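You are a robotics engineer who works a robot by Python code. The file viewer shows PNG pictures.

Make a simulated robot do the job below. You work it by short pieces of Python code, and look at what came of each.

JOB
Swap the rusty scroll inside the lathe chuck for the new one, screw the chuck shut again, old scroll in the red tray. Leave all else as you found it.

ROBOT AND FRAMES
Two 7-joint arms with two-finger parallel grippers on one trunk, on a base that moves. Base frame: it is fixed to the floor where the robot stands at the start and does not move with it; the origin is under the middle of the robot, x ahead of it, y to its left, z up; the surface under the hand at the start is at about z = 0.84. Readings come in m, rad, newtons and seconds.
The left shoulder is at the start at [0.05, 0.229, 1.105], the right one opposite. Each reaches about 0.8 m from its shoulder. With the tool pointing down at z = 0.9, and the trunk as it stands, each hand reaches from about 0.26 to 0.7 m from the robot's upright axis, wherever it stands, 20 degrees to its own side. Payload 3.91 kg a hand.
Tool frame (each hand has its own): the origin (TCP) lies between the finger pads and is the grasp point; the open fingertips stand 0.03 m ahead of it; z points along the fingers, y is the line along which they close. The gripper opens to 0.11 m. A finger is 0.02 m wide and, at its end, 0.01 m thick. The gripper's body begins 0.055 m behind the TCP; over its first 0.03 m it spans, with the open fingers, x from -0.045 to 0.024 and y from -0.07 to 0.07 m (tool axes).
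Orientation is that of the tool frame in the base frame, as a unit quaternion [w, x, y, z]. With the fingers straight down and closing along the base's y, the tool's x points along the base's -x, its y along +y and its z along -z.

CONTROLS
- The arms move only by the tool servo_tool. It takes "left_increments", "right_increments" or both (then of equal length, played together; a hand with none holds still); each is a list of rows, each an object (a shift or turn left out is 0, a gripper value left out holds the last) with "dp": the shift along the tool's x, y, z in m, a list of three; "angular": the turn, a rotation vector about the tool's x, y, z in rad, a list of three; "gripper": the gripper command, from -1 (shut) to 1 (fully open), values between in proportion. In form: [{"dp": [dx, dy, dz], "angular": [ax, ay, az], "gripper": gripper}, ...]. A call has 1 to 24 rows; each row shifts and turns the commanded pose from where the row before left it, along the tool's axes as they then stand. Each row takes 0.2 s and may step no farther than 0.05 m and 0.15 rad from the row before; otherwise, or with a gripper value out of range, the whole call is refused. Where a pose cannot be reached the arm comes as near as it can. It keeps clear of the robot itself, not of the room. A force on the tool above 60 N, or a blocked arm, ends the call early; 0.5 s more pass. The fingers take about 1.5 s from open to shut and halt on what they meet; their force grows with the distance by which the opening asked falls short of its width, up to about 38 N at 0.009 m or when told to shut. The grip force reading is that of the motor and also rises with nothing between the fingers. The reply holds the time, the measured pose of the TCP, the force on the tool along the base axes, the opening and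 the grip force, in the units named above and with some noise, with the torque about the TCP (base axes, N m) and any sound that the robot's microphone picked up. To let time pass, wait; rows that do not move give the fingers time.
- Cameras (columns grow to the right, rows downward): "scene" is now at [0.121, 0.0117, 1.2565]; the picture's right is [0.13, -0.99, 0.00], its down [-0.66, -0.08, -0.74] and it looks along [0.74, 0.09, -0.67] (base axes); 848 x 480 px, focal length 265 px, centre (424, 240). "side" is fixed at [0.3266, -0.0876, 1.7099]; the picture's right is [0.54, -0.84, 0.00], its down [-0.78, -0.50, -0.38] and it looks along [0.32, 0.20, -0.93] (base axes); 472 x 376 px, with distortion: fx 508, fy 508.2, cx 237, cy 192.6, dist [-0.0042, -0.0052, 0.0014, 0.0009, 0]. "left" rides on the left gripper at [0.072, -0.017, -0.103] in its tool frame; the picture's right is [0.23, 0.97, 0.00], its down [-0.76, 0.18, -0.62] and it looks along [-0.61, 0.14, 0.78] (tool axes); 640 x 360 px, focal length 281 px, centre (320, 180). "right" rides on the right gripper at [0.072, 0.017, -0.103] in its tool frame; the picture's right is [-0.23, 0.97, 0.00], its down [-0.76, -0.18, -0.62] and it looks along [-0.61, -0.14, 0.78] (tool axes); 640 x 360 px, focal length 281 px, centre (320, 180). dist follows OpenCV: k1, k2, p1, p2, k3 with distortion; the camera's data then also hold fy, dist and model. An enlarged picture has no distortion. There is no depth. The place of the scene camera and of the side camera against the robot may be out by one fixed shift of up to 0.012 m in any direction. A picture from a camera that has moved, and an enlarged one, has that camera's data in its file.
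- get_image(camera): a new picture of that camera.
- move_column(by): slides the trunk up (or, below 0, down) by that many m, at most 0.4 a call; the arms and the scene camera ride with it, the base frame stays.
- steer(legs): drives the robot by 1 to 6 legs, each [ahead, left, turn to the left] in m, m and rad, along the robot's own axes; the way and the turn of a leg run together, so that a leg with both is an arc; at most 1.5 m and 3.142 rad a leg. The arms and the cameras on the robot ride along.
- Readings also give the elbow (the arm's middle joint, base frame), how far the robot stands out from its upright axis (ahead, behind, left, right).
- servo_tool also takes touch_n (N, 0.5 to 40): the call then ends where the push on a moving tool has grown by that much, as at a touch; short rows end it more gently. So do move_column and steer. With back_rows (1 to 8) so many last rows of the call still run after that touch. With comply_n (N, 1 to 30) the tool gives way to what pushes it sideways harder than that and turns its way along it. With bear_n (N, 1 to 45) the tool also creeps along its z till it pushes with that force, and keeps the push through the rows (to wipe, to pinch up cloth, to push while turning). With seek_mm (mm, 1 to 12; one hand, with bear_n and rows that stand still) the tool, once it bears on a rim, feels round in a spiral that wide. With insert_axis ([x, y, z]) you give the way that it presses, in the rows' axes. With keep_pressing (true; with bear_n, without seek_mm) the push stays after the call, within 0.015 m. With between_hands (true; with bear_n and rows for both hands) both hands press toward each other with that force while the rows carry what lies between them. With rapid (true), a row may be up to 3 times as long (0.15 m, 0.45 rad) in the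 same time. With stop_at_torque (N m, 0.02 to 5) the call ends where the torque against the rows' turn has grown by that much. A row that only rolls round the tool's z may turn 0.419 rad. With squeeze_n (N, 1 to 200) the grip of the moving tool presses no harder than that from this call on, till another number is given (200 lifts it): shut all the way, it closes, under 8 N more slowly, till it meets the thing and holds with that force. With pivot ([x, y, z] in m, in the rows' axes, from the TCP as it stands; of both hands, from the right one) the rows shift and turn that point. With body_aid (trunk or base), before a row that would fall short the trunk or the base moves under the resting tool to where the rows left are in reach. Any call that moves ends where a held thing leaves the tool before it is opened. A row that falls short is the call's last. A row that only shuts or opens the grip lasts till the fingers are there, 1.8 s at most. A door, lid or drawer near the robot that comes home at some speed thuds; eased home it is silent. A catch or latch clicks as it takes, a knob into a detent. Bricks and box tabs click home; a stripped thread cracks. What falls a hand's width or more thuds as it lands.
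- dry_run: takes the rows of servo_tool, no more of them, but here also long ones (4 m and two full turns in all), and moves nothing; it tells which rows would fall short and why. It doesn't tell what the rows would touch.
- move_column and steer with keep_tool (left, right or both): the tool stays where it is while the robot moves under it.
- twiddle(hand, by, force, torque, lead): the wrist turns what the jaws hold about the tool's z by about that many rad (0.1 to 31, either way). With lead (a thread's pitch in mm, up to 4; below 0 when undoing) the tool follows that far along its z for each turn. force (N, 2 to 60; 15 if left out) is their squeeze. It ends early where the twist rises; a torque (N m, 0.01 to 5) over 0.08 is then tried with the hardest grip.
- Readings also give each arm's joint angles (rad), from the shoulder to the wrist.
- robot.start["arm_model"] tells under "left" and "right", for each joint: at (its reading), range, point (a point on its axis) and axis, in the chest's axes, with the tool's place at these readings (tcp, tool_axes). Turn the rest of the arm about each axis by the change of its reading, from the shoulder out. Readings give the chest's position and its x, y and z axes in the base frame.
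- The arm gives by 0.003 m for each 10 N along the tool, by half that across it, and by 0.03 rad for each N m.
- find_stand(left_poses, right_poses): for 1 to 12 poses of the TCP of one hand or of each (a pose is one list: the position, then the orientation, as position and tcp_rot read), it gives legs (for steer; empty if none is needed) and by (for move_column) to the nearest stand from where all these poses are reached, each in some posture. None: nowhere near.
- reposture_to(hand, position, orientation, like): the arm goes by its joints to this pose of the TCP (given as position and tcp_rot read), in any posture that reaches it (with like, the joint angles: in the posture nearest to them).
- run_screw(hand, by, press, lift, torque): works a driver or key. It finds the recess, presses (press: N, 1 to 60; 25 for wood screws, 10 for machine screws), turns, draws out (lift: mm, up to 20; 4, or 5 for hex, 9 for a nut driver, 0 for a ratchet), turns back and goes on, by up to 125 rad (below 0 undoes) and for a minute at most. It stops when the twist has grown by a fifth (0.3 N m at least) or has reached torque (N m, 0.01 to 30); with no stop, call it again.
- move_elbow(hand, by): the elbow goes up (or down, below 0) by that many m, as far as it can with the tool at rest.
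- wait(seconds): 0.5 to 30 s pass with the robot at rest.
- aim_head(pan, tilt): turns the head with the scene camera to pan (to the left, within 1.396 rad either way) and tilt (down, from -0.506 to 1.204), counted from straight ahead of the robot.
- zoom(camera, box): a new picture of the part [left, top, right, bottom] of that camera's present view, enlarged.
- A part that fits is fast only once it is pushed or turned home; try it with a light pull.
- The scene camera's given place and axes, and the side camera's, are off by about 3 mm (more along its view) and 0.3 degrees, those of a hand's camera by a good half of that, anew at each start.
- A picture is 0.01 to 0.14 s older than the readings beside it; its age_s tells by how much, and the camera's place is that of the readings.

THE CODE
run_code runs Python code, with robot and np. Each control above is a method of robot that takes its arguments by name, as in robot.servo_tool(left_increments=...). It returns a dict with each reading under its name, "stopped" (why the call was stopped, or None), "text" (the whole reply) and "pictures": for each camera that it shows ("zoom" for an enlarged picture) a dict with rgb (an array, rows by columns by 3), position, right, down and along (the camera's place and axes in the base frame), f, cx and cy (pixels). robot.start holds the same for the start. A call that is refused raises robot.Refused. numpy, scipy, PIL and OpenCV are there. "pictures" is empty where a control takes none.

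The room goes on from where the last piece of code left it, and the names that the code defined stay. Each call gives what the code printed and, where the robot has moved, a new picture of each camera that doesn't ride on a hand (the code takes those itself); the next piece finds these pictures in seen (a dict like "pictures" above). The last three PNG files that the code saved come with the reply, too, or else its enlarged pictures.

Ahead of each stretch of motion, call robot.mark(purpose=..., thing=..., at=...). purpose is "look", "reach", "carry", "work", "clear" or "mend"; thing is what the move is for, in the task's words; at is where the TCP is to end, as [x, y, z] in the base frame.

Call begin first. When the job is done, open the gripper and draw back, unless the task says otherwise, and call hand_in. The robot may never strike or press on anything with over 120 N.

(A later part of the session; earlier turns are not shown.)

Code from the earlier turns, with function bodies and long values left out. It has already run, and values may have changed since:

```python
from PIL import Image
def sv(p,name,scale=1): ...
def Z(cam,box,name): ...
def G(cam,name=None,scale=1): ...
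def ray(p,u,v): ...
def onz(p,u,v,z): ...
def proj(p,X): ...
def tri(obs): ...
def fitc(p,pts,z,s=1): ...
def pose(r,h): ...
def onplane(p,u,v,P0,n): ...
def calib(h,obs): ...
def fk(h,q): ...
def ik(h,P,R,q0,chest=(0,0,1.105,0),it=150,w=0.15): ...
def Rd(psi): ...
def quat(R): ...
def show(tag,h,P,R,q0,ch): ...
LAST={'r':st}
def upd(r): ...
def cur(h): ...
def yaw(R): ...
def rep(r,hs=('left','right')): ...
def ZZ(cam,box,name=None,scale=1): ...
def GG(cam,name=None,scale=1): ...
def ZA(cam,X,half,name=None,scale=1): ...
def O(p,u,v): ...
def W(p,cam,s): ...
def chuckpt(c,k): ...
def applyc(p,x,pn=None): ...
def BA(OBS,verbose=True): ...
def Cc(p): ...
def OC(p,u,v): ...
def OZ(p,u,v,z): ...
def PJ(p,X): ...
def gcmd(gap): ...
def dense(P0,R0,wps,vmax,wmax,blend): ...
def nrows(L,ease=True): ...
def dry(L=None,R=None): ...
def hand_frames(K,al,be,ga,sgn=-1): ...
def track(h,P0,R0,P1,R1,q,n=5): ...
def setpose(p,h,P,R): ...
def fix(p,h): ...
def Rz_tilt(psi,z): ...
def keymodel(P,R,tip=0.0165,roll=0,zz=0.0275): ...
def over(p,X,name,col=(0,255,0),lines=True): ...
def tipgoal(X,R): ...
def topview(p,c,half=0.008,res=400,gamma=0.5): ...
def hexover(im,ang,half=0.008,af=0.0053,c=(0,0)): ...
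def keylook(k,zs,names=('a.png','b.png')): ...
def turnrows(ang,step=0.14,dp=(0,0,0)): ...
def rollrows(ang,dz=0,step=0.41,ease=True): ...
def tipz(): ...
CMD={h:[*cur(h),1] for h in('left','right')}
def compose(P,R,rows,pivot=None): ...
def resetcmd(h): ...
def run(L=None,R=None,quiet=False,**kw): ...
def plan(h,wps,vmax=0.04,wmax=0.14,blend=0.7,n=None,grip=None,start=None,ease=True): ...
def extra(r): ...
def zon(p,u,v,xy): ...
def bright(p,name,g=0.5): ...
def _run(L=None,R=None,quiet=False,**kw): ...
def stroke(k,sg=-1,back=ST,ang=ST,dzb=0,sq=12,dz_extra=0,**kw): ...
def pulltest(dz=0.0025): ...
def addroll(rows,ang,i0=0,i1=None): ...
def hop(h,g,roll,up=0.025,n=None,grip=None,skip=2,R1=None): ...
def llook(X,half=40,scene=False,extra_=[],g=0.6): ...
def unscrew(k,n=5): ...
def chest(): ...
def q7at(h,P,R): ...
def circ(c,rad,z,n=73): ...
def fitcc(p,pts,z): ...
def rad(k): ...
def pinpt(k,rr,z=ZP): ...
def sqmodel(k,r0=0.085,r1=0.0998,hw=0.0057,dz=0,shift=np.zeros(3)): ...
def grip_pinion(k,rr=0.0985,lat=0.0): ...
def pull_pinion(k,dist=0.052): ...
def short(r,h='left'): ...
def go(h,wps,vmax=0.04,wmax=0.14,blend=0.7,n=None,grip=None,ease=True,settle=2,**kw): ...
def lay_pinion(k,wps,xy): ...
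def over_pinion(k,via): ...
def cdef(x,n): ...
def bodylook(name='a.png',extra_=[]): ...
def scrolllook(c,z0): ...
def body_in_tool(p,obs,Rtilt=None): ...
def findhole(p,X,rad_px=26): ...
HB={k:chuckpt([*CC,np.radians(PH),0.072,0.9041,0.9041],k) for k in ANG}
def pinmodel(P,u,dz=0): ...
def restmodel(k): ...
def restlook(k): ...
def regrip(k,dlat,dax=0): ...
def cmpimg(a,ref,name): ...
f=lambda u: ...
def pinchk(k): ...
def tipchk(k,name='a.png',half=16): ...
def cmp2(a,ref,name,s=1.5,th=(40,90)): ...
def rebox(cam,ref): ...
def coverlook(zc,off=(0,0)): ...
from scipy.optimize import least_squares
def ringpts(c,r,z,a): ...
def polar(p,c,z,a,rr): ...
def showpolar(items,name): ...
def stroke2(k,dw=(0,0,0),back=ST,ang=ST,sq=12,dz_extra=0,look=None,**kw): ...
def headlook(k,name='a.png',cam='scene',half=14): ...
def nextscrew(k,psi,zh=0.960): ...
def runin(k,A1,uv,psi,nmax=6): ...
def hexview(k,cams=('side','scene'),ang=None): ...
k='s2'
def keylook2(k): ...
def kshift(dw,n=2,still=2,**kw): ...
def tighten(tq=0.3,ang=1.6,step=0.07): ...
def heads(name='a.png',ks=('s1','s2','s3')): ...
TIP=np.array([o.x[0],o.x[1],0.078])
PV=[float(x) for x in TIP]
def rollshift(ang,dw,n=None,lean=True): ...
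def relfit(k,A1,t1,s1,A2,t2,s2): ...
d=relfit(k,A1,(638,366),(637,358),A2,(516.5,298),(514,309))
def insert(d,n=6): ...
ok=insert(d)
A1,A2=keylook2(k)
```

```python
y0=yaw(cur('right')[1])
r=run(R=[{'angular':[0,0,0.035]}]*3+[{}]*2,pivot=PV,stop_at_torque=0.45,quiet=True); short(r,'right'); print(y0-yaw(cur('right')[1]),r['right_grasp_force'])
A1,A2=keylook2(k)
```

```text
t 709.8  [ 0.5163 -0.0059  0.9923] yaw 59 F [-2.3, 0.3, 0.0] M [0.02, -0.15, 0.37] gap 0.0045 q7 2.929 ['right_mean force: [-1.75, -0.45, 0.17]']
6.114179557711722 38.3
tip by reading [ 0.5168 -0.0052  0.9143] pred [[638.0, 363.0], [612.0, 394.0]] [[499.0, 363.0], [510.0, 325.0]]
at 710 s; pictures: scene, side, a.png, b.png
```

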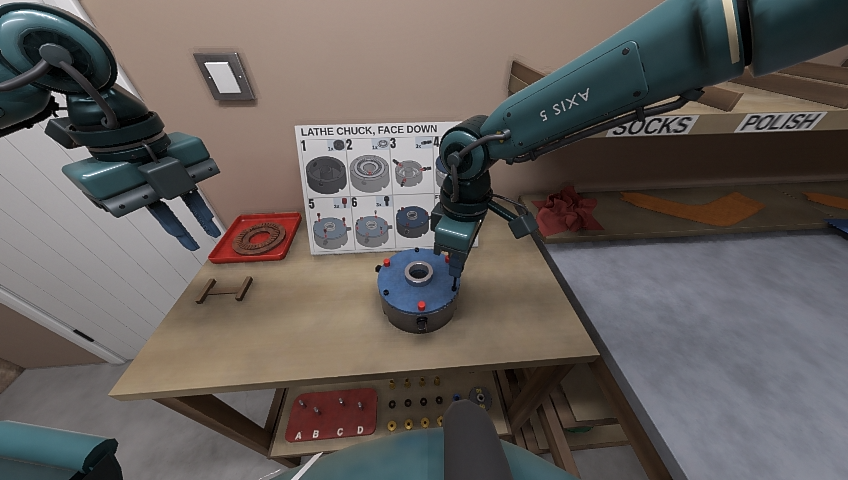

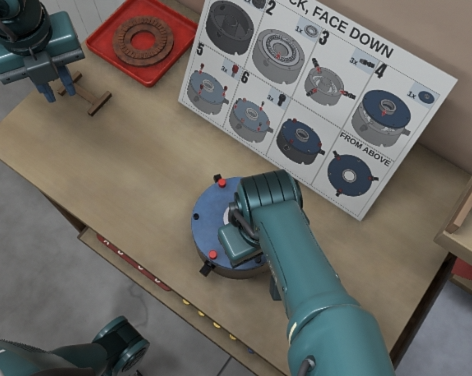

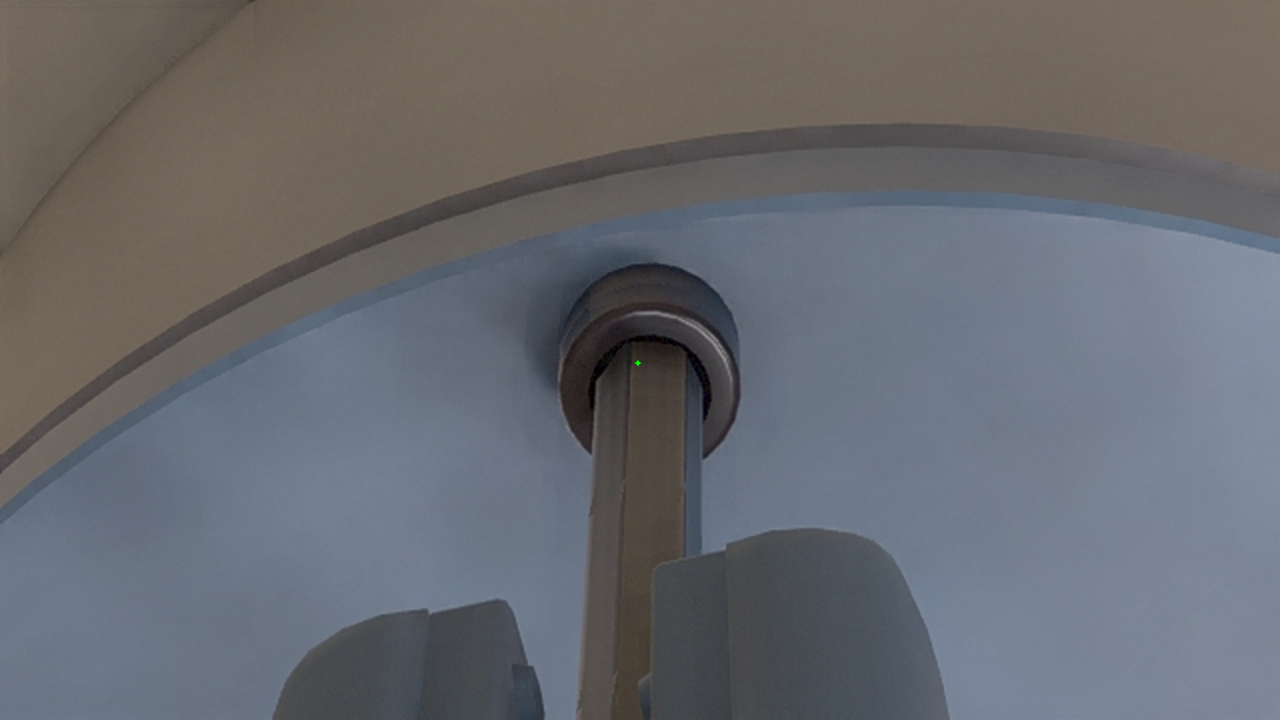

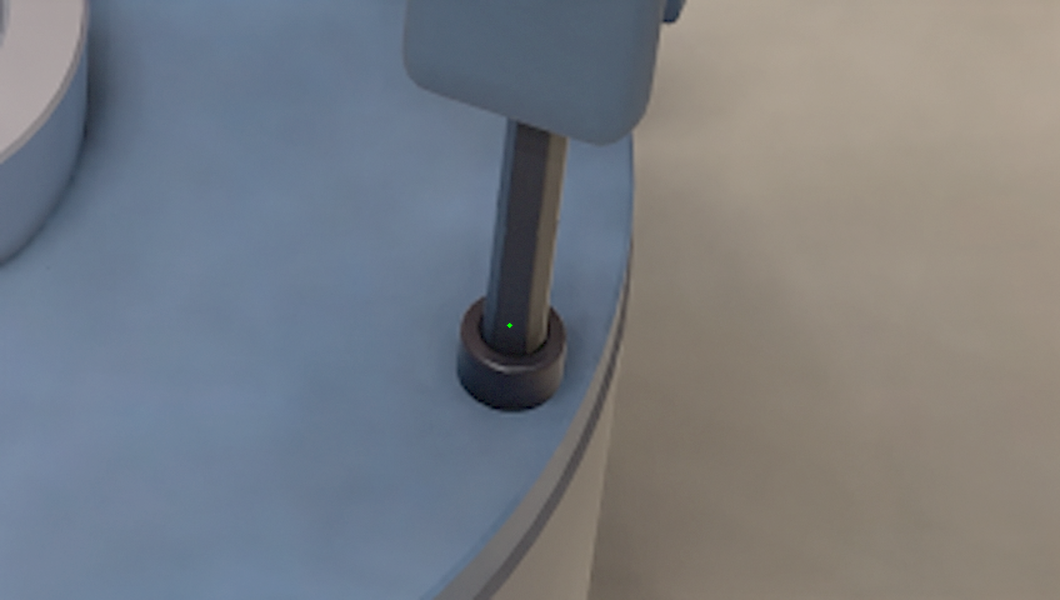

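```python
def keyout():
    r=run(R=[{'angular':[0,0,-0.06]},{'dp':[0,0,-0.003]},{'dp':[0,0,-0.006]}],pivot=PV,quiet=True); short(r,'right'); return r
def keyto(k,psi,dpsi,zh=0.007,off=(0,0),n=None):
    "dpsi: CCW turn in degrees from the present yaw that ends at psi"
    P,R=CMD['right'][:2]; y0=psi-dpsi; T0=P+R@TIP; X=np.r_[HB[k][:2]+np.array(off),0.9184+zh]
    wps=[]
    for f,z,fy in((0.0,0.938,0.10),(0.33,0.946,0.37),(0.67,0.946,0.66),(1.0,0.938,0.92),(1.0,X[2],1.0)):
        Rr=Rd(y0+dpsi*fy); wps.append((tipgoal(np.r_[T0[:2]+(X[:2]-T0[:2])*f,z],Rr),Rr))
    robot.mark(purpose='carry',thing='hex key',at=[float(x) for x in wps[-1][0]])
    rows=plan('right',wps,vmax=0.02,wmax=0.36,n=n); print(len(rows),max(np.linalg.norm(w['angular']) for w in rows))
    r=run(R=rows+[{}]*2,rapid=True); return r
robot.mark(purpose='clear',thing='screw',at=[0.517,-0.006,1.016])
keyout(); resetcmd('right')
k='s3'; r=keyto(k,279,279-yaw(CMD['right'][1]),off=(-0.0005,0))
A1,A2=keylook2(k)
Image.fromarray(np.hstack([hexview('s2',('scene',)),hexview('s1',('scene',))])).save('c.png')
```

```text
t 710.8  [ 0.5172 -0.0071  0.9931] yaw 62 F [1.4, 0.7, -24.4] M [0.02, -0.03, 0.16] gap 0.0044 q7 2.882 []
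13 0.3317501093906594
t 713.9 stopped None
  right [0.626  0.0526 1.0123] yaw -80.8 z [ 0.0074 -0.0037 -1.    ] F [0.2, -1.2, 0.5] M [-0.01, -0.01, -0.01] gap 0.0044 gf 37.8 q [ 1.78 -0.13 -1.8   0.93 -1.26  1.48 -0.96]
  >> ['left_mean force: [-0.38, -0.2, 0.22]', 'right_mean force: [0.07, 0.12, -0.16]']
   track err mm [-2.7  2.4  8.9] mrad [-4. -7.  4.] n 1
tip by reading [0.6266 0.052  0.9343] pred [[638.0, 363.0], [684.0, 290.0]] [[486.0, 225.0], [506.0, 316.0]]
at 714 s; pictures: scene, side, a.png, b.png, c.png
```

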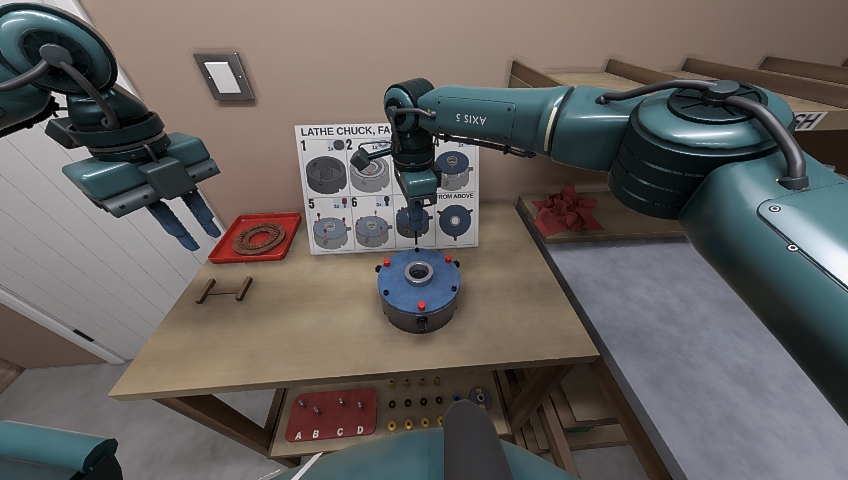

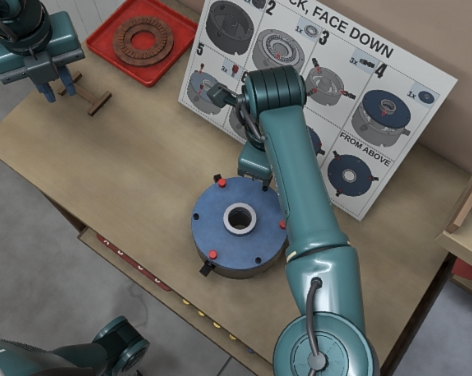

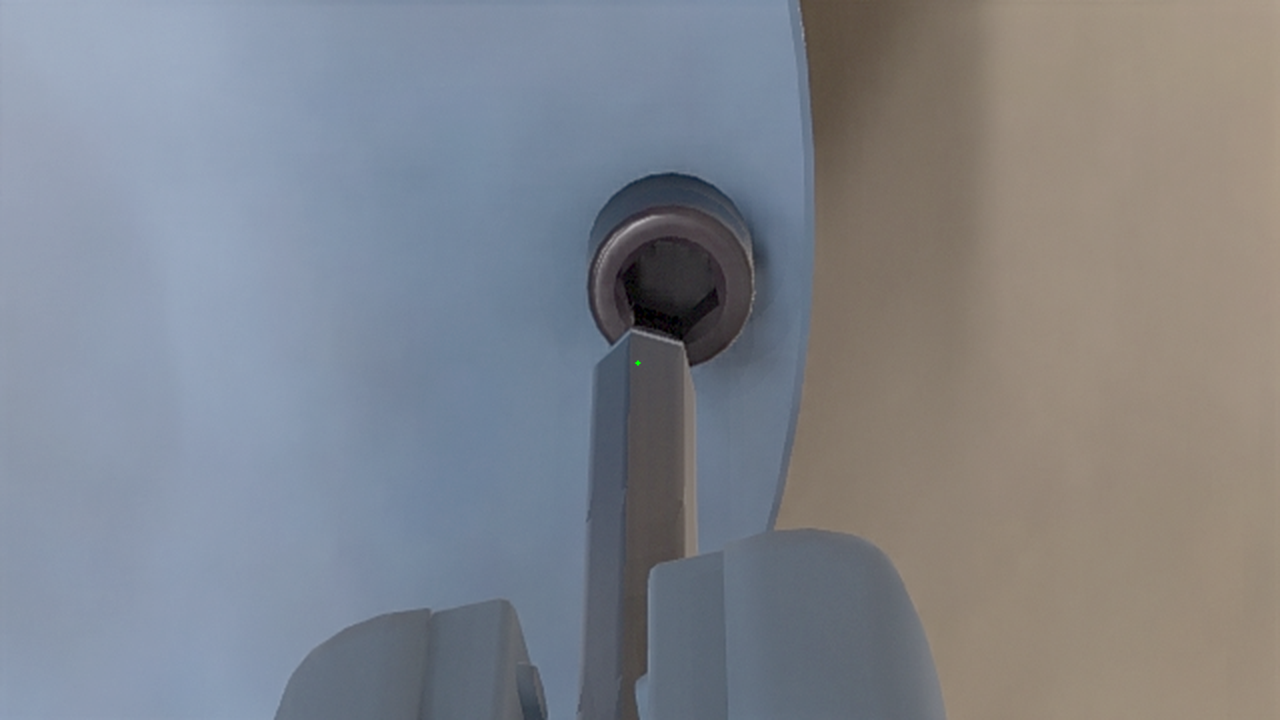

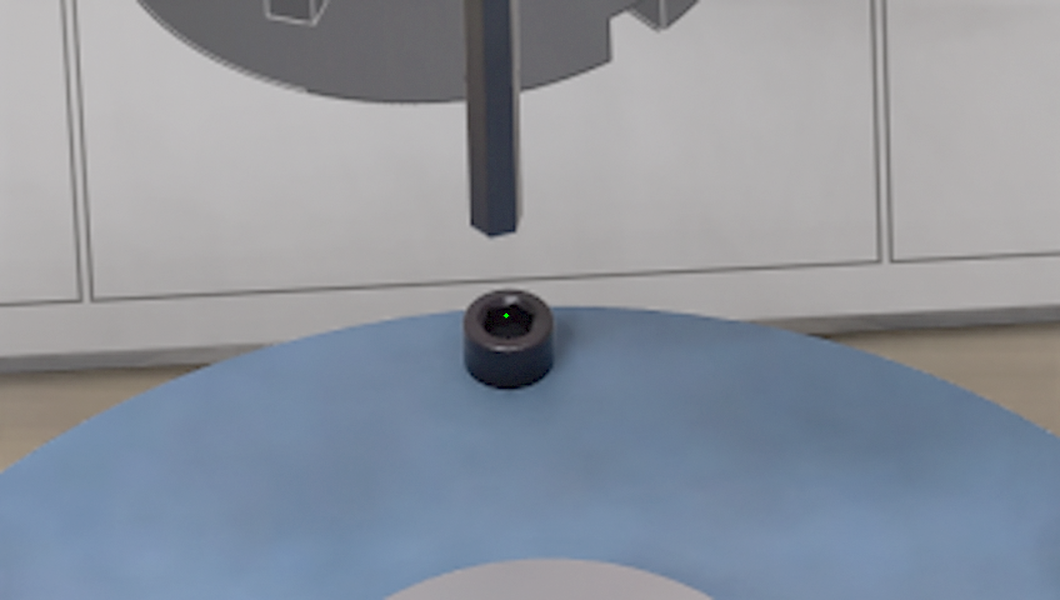

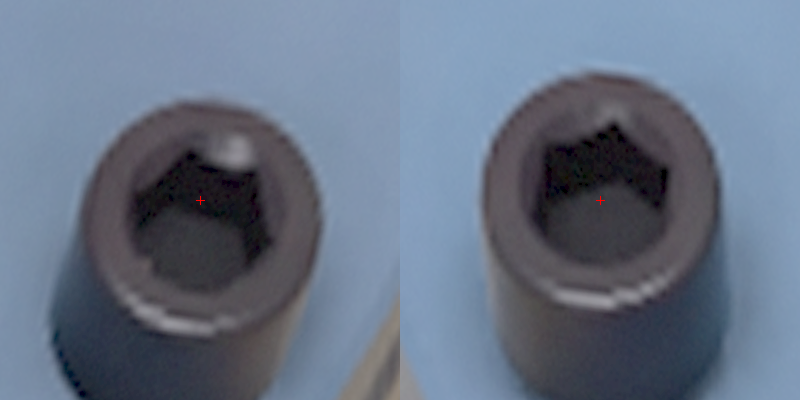

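```python
P,R=cur('right'); o=least_squares(lambda x:PJ(A1,P+R@np.array([x[0],x[1],0.078]))[0]-np.array([640,367]),[0,0],x_scale=1e-3); print(o.x)
TIP=np.array([o.x[0],o.x[1],0.078]); PV=[float(x) for x in TIP]
resetcmd('right')
d=relfit(k,A1,(640,370),(671,286),A2,(496,219),(508,320))
kshift([-d[0],-d[1],-(d[2]-0.0035)],n=3)
A1,A2=keylook2(k)
```

```text
[-0.0006  0.0001]
tip - socket mm [-1.8   1.42 16.2 ] res [ 0.4  1.1 -1.3  0.9  0.3]
  t 715.0  [0.631  0.0504 0.9986] yaw -81 F [-0.3, -0.5, -0.7] M [-0.03, -0.02, -0.01] gap 0.0044 q7 -0.976 ['right_mean force: [0.39, -0.09, -0.51]']
   tip [0.6317 0.0497 0.9206]
tip by reading [0.6317 0.0497 0.9206] pred [[634.0, 355.0], [589.0, 341.0]] [[504.0, 284.0], [506.0, 315.0]]
at 715 s; pictures: scene, side, a.png, b.png
```

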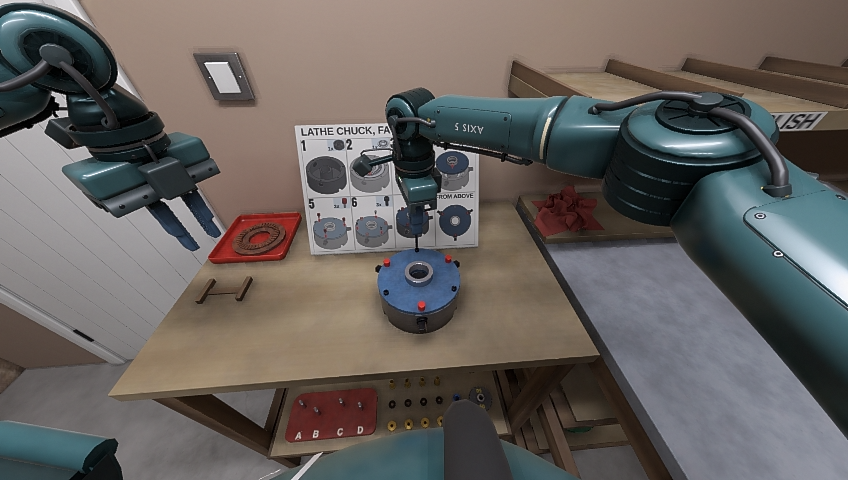

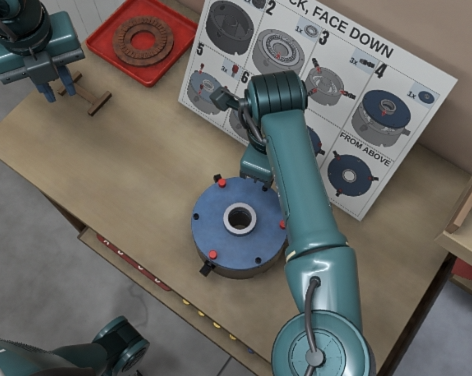

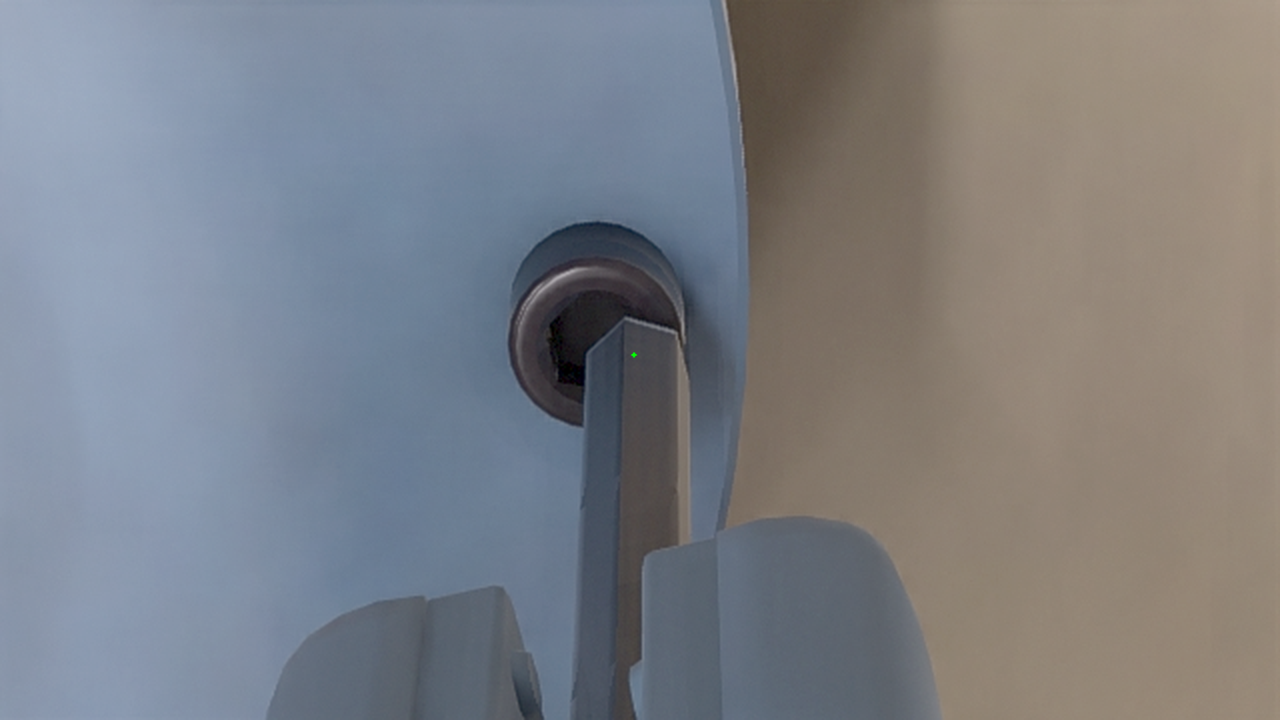

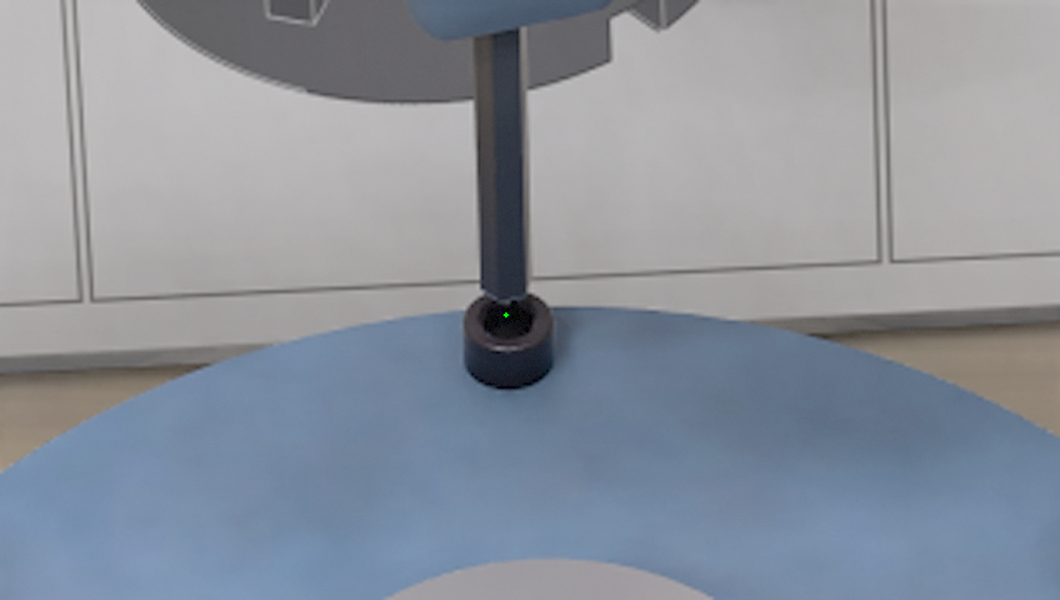

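```python
d=relfit(k,A1,(634,358),(596,342),A2,(505,283),(508,320))
kshift([-d[0],-d[1],-0.0006],n=1)
A1,A2=keylook2(k)
```

```text
tip - socket mm [2.14 0.14 3.23] res [ 0.3  0.5 -0.6  0.7  1. ]
  t 715.7  [0.6279 0.0506 0.9993] yaw -81 F [0.0, 0.3, -0.1] M [0.02, 0.01, 0.01] gap 0.0044 q7 -0.967 ['right_mean force: [-0.45, -0.25, -0.48]']
   tip [0.6286 0.0499 0.9213]
tip by reading [0.6286 0.0499 0.9213] pred [[634.0, 355.0], [646.0, 336.0]] [[505.0, 300.0], [506.0, 316.0]]
at 716 s; pictures: scene, side, a.png, b.png
```

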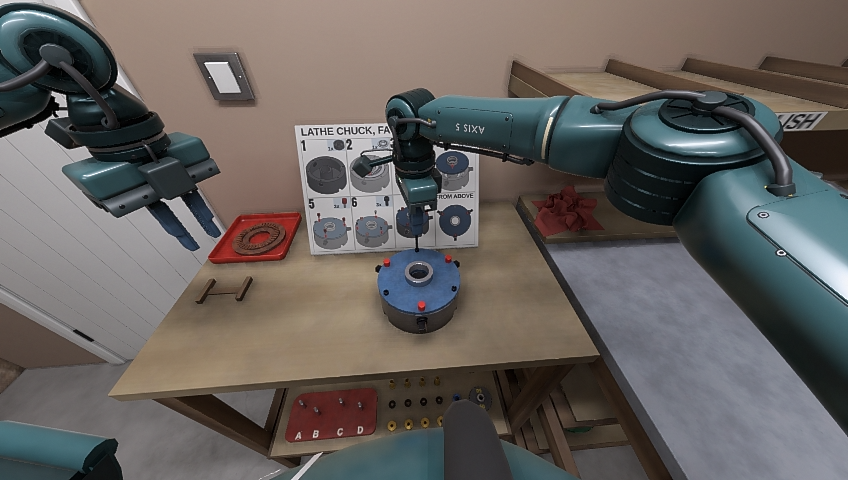

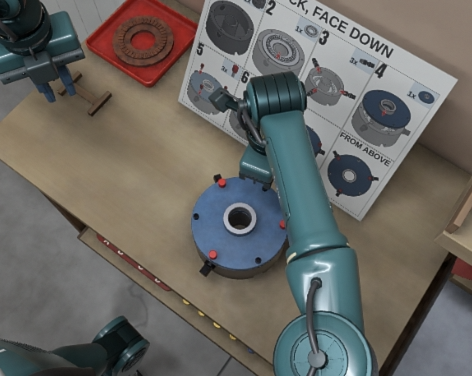

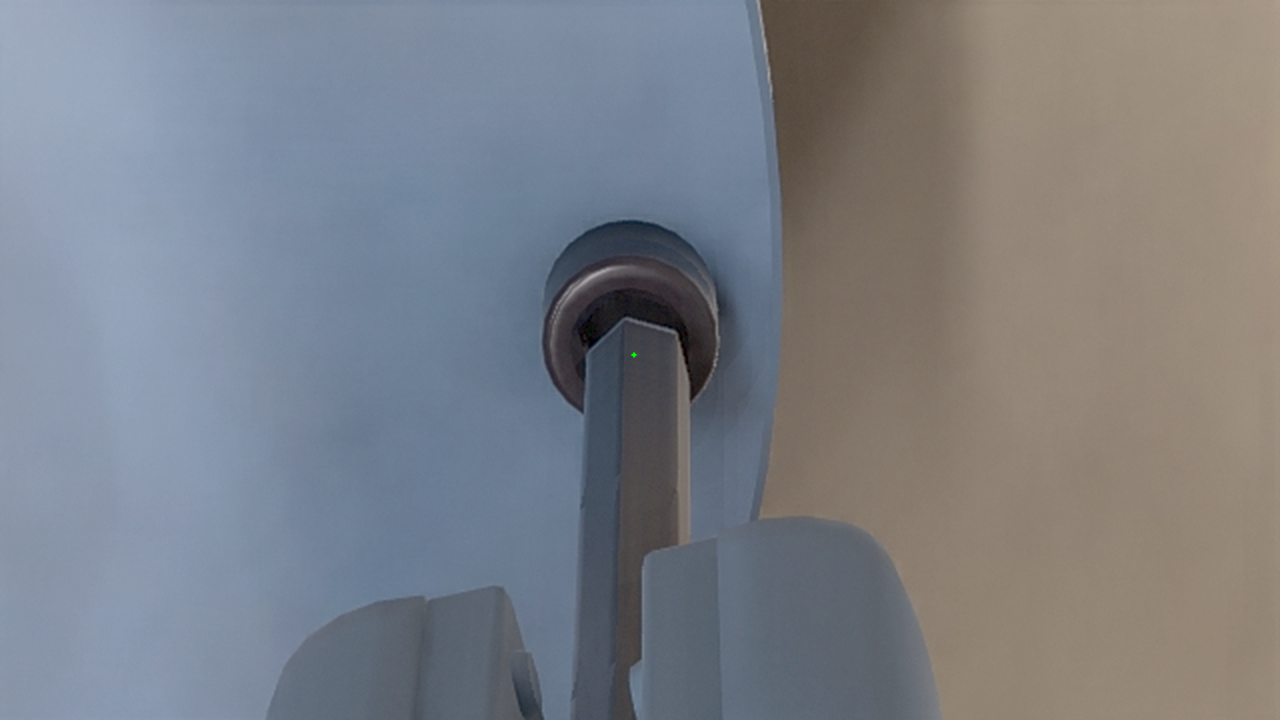

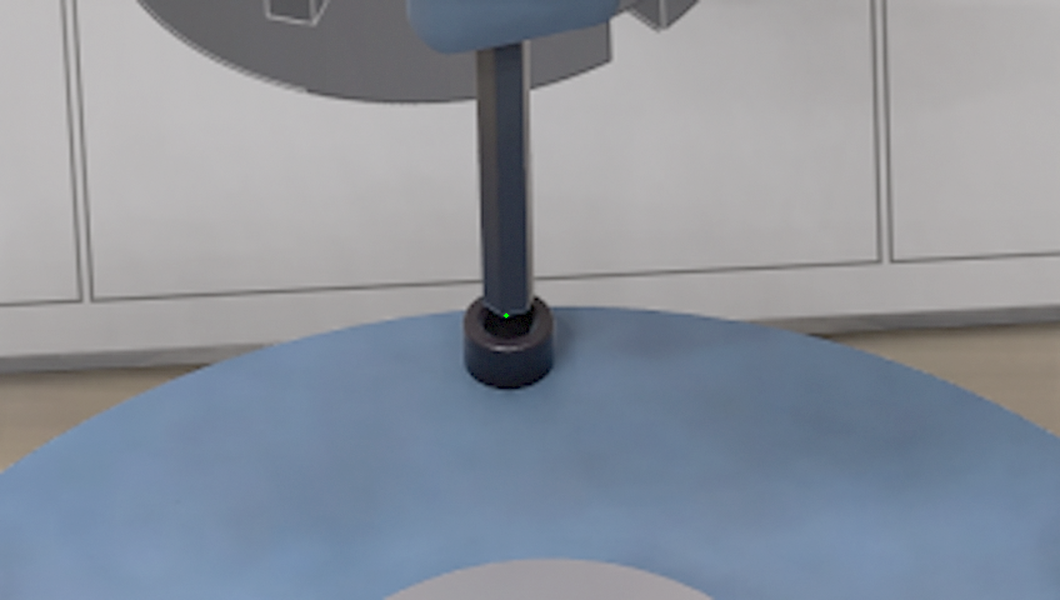

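```python
d=relfit(k,A1,(634,358),(631,340),A2,(508.5,298),(508,320))
robot.mark(purpose='work',thing='screw',at=[float(x) for x in tipgoal(np.r_[HB[k][:2],0.9146],CMD['right'][1])])
ok=insert(d,7)
if ok: r=tighten(0.35,ang=min(3.4,2.5-LAST['r']['right_joint angles'][6]),step=0.08)
A1,A2=keylook2(k)
```

```text
tip - socket mm [0.17 0.03 2.93] res [ 0.2  0.6 -0.8  0.5  0. ]
  t 717.9 stopped in row 8 (right hand): the force [0.6274 0.051  0.9933] yaw -81 F [-0.5, 0.2, 0.2] M [0.02, 0.0, -0.04] gap 0.0044 q7 -0.963 []
  tip [0.6281 0.0503 0.9153]
  t 722.8 stopped in row 16 (right hand): the torq [0.6285 0.0506 0.9927] yaw -149 F [0.5, 0.7, -0.3] M [0.01, 0.06, 0.16] gap 0.0048 q7 0.202 []
  turned 68.06674519068393 tip [0.6279 0.0505 0.9147] stopped in row 16 (right hand): the torque grew by the amount asked; the commanded pose is now the measured one 37.9 ["right joints allow a turn about the tool's z of: [2.967, -3.142]", 'stopped in row 16 (right hand): the torque grew by the amount asked; the commanded pose is now the measured one']
tip by reading [0.6279 0.0505 0.9147] pred [[634.0, 355.0], [654.0, 362.0]] [[502.0, 349.0], [507.0, 315.0]]
at 723 s; pictures: scene, side, a.png, b.png
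```

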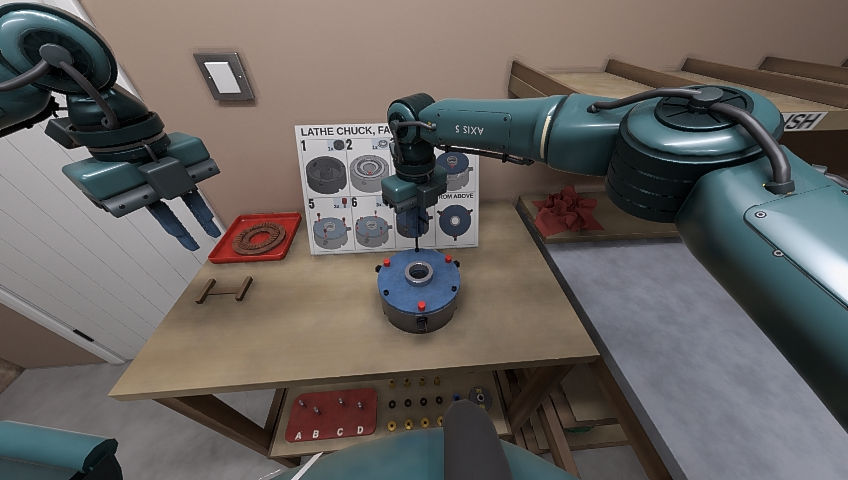

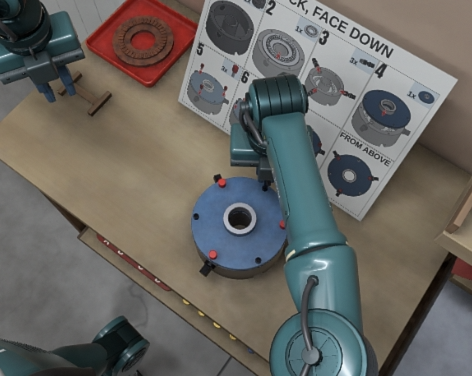

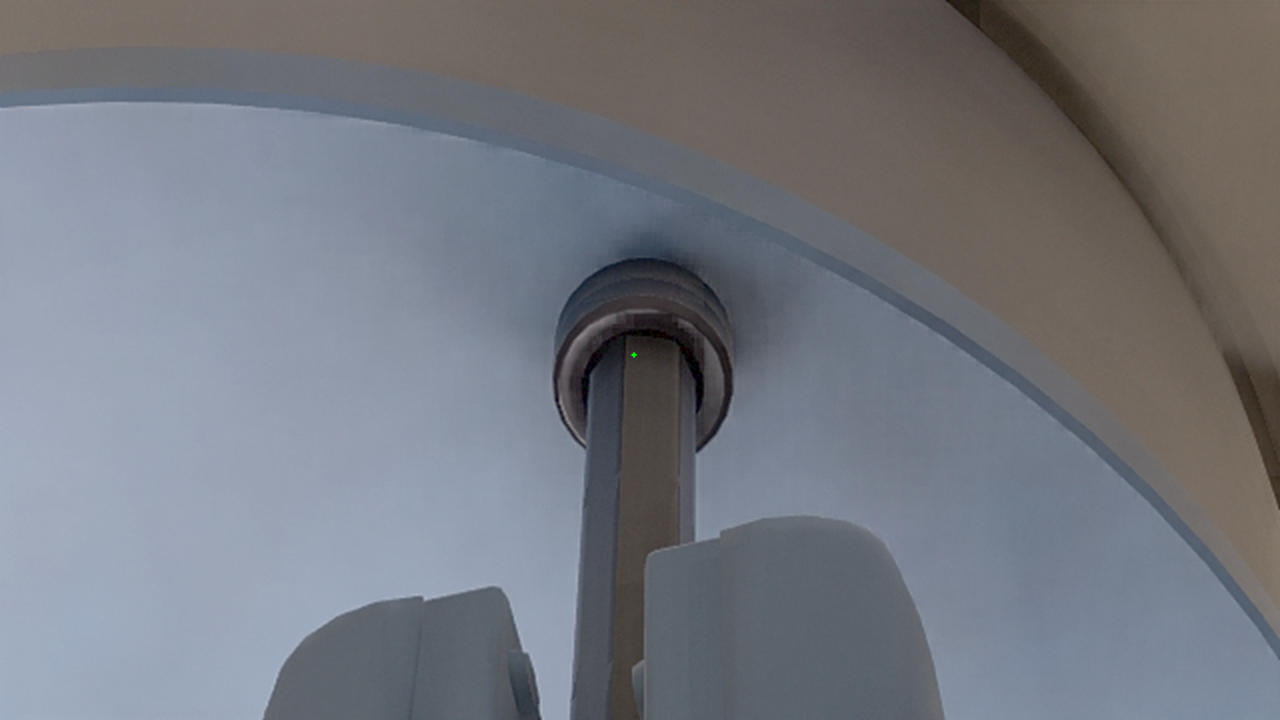

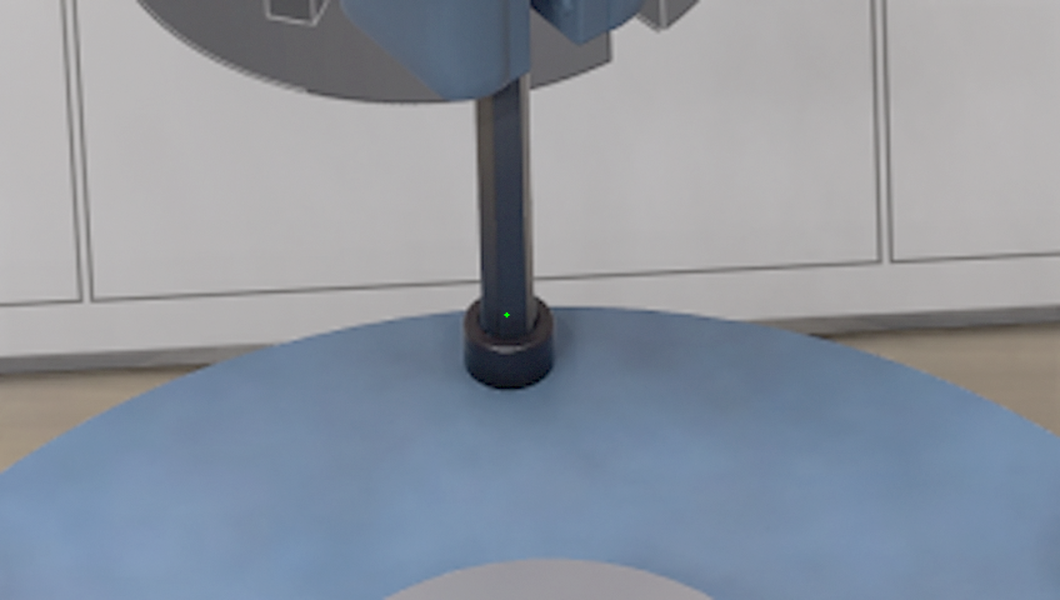

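```python
def keyout(back=0.11):
    r=run(R=[{'angular':[0,0,-back]},{}],pivot=PV,quiet=True); short(r,'right')
    if r['right_moment'][2]>0.07:
        r=run(R=[{'angular':[0,0,-0.05]},{}],pivot=PV,quiet=True); short(r,'right')
    return r
robot.mark(purpose='clear',thing='screw',at=[0.6285,0.0506,1.016])
keyout()
k='s1'; r=keyto(k,348,348-(yaw(CMD['right'][1])%360),off=(0,0),zh=0.008,n=13)
A1,A2=keylook2(k)
```

```text
t 723.4  [0.6287 0.0504 0.9928] yaw -143 F [0.0, -0.9, 0.2] M [-0.01, 0.01, 0.02] gap 0.0046 q7 0.094 []
13 0.2151067485524315
t 726.4 stopped None
  right [0.5256 0.1167 1.0048] yaw -12.1 z [-0.0024 -0.0038 -1.    ] F [-0.3, -0.5, -0.3] M [-0.03, -0.02, 0.01] gap 0.0046 gf 38.3 q [ 1.76 -0.1  -1.69  1.37 -1.36  1.48 -1.74]
  >> ['left_mean force: [0.46, 0.58, 0.13]', 'right_mean force: [0.05, -0.14, 0.06]']
   track err mm [ 1.1 -1.7  0.4] mrad [-4.  2. -1.] n 2
tip by reading [0.526  0.1163 0.9268] pred [[634.0, 355.0], [660.0, 268.0]] [[524.0, 256.0], [511.0, 324.0]]
at 726 s; pictures: scene, side, a.png, b.png
```

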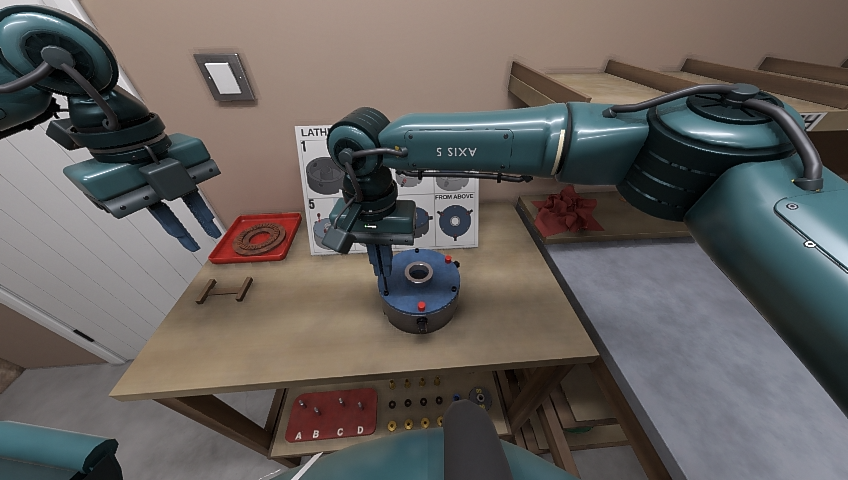

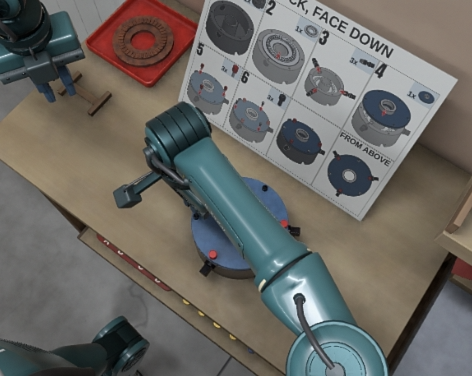

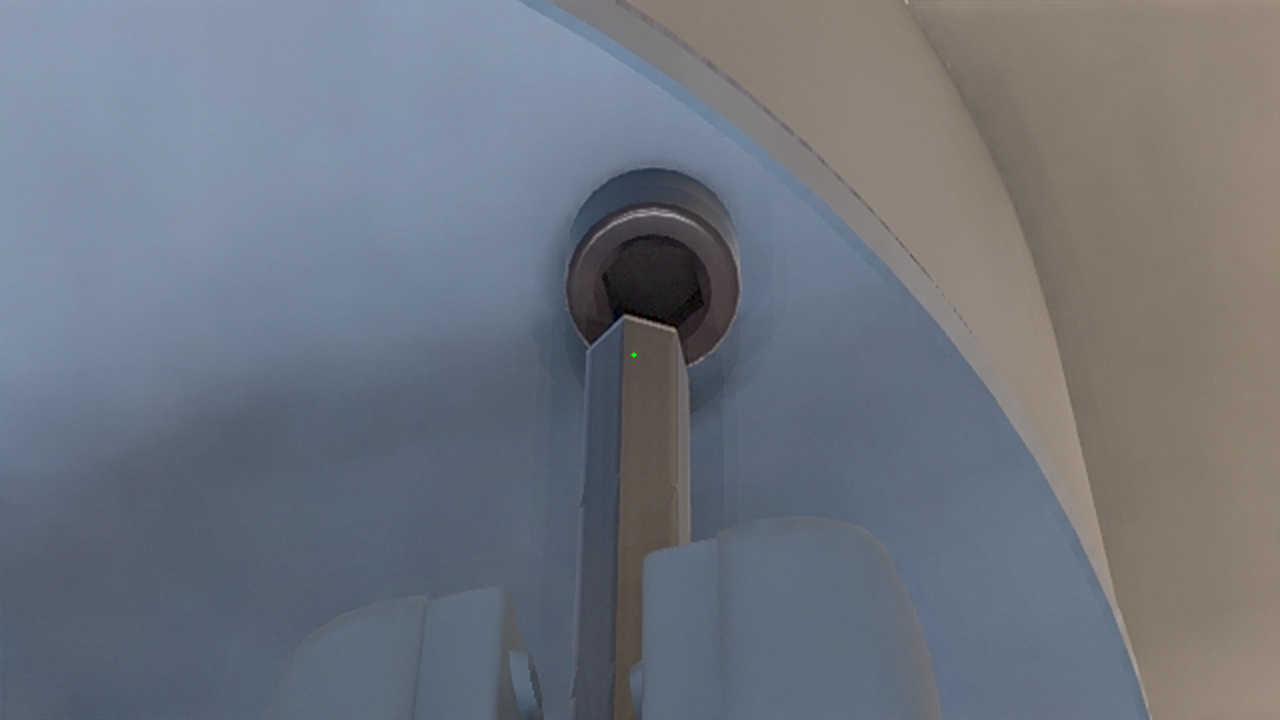

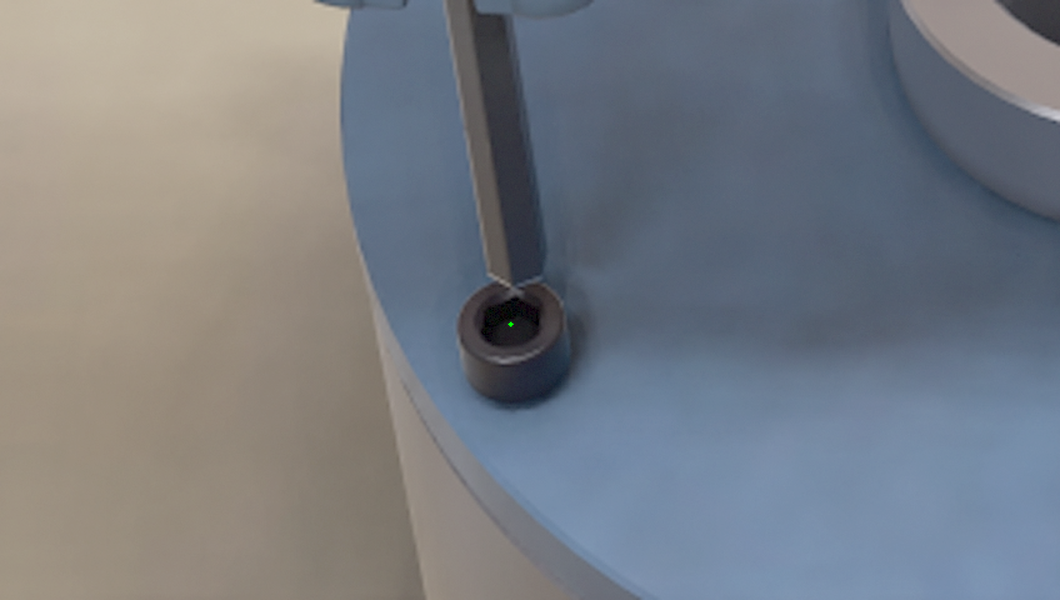

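```python
ZH={'s1':0.9194,'s2':0.918,'s3':0.918}
def relfit(k,A1,t1,s1,A2,t2,s2):
    c=np.r_[HB[k][:2],ZH[k]]; dzp=tipz()[2]-ZH[k]
    def res(d):
        return np.r_[(PJ(A1,c+d)[0]-PJ(A1,c)[0]-(np.array(t1)-s1))/3,(PJ(A2,c+d)[0]-PJ(A2,c)[0]-(np.array(t2)-s2))/2,(d[2]-dzp)/0.001]
    o=least_squares(res,np.zeros(3),x_scale=1e-3); print('tip - socket mm',np.round(o.x*1000,2),'res',o.fun.round(1)); return o.x
d=relfit(k,A1,(634,356),(654,287),A2,(516,263),(511,320))
kshift([-d[0]*0.9,-d[1]*0.9,-(d[2]-0.0025)],n=2)
A1,A2=keylook2(k)
```

```text
tip - socket mm [ 0.36 -1.3   7.7 ] res [ 0.4 -0.3  0.5 -0.2  0.3]
  t 727.3  [0.5229 0.1188 0.9983] yaw -12 F [-0.8, 0.2, -0.4] M [0.0, 0.01, -0.03] gap 0.0046 q7 -1.731 ['right_mean force: [-0.01, 0.41, -0.08]']
   tip [0.5233 0.1186 0.9203]
tip by reading [0.5233 0.1186 0.9203] pred [[634.0, 355.0], [644.0, 371.0]] [[506.0, 327.0], [511.0, 324.0]]
at 727 s; pictures: scene, side, a.png, b.png
```

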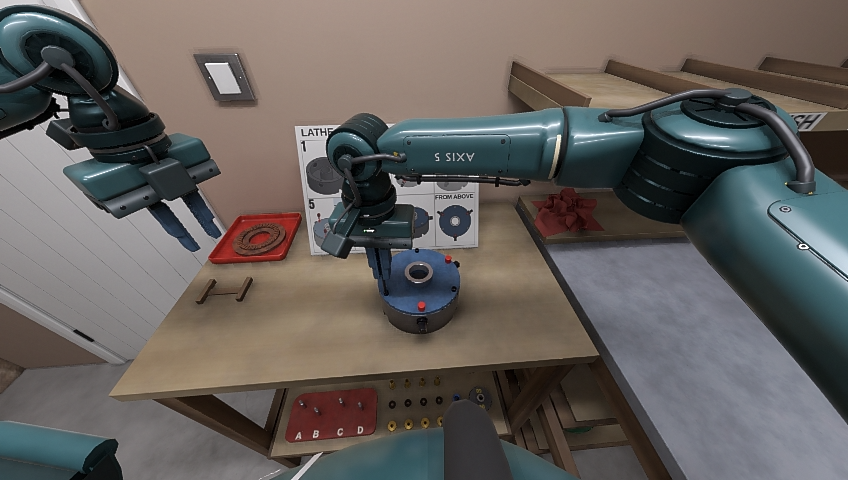

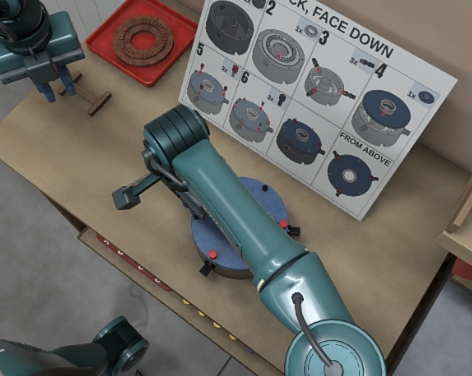

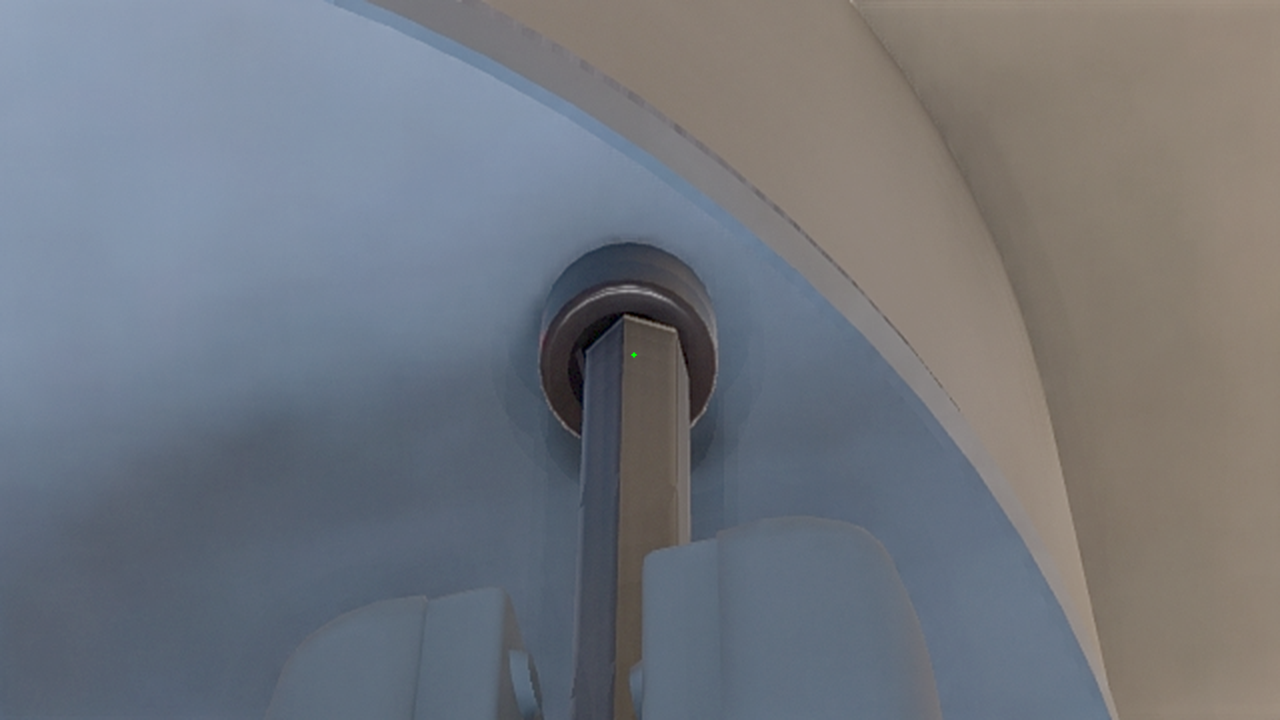

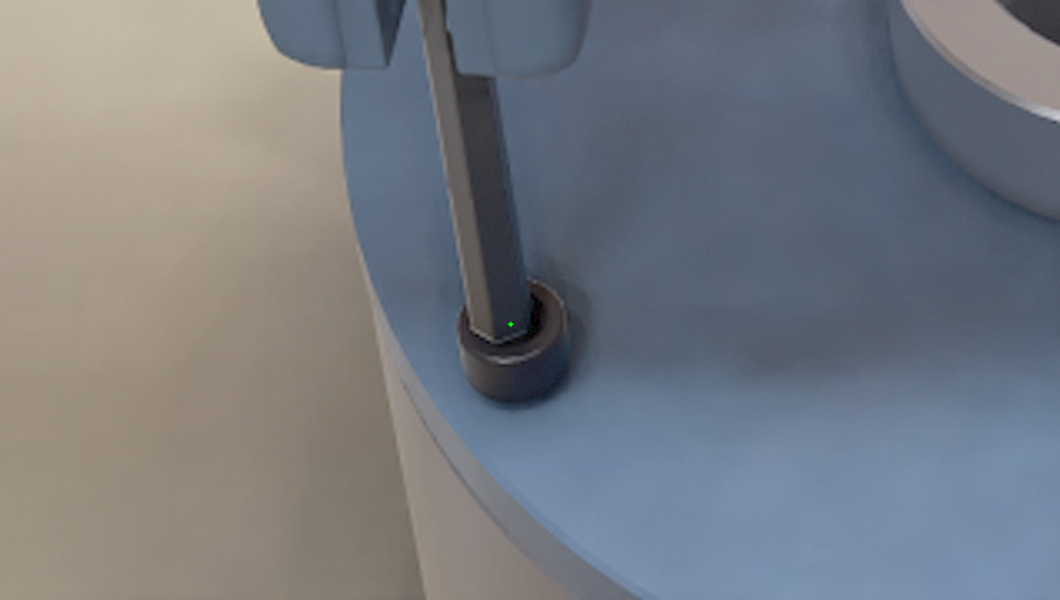

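```python
d=relfit(k,A1,(634,356),(628,368),A2,(499,318),(511,320))
kshift([-d[0],-d[1],-0.0002],n=1)
A1,A2=keylook2(k)
```

```text
tip - socket mm [-1.06  0.91  1.75] res [0.2 0.2 0.2 0.3 0.9]
  t 728.0  [0.524  0.1176 0.9989] yaw -12 F [-0.3, 0.4, 0.3] M [-0.01, -0.03, 0.02] gap 0.0046 q7 -1.735 ['right_mean force: [0.05, -0.01, 0.07]']
   tip [0.5244 0.1174 0.9209]
tip by reading [0.5244 0.1174 0.9209] pred [[634.0, 355.0], [655.0, 341.0]] [[519.0, 311.0], [511.0, 323.0]]
at 728 s; pictures: scene, side, a.png, b.png
```

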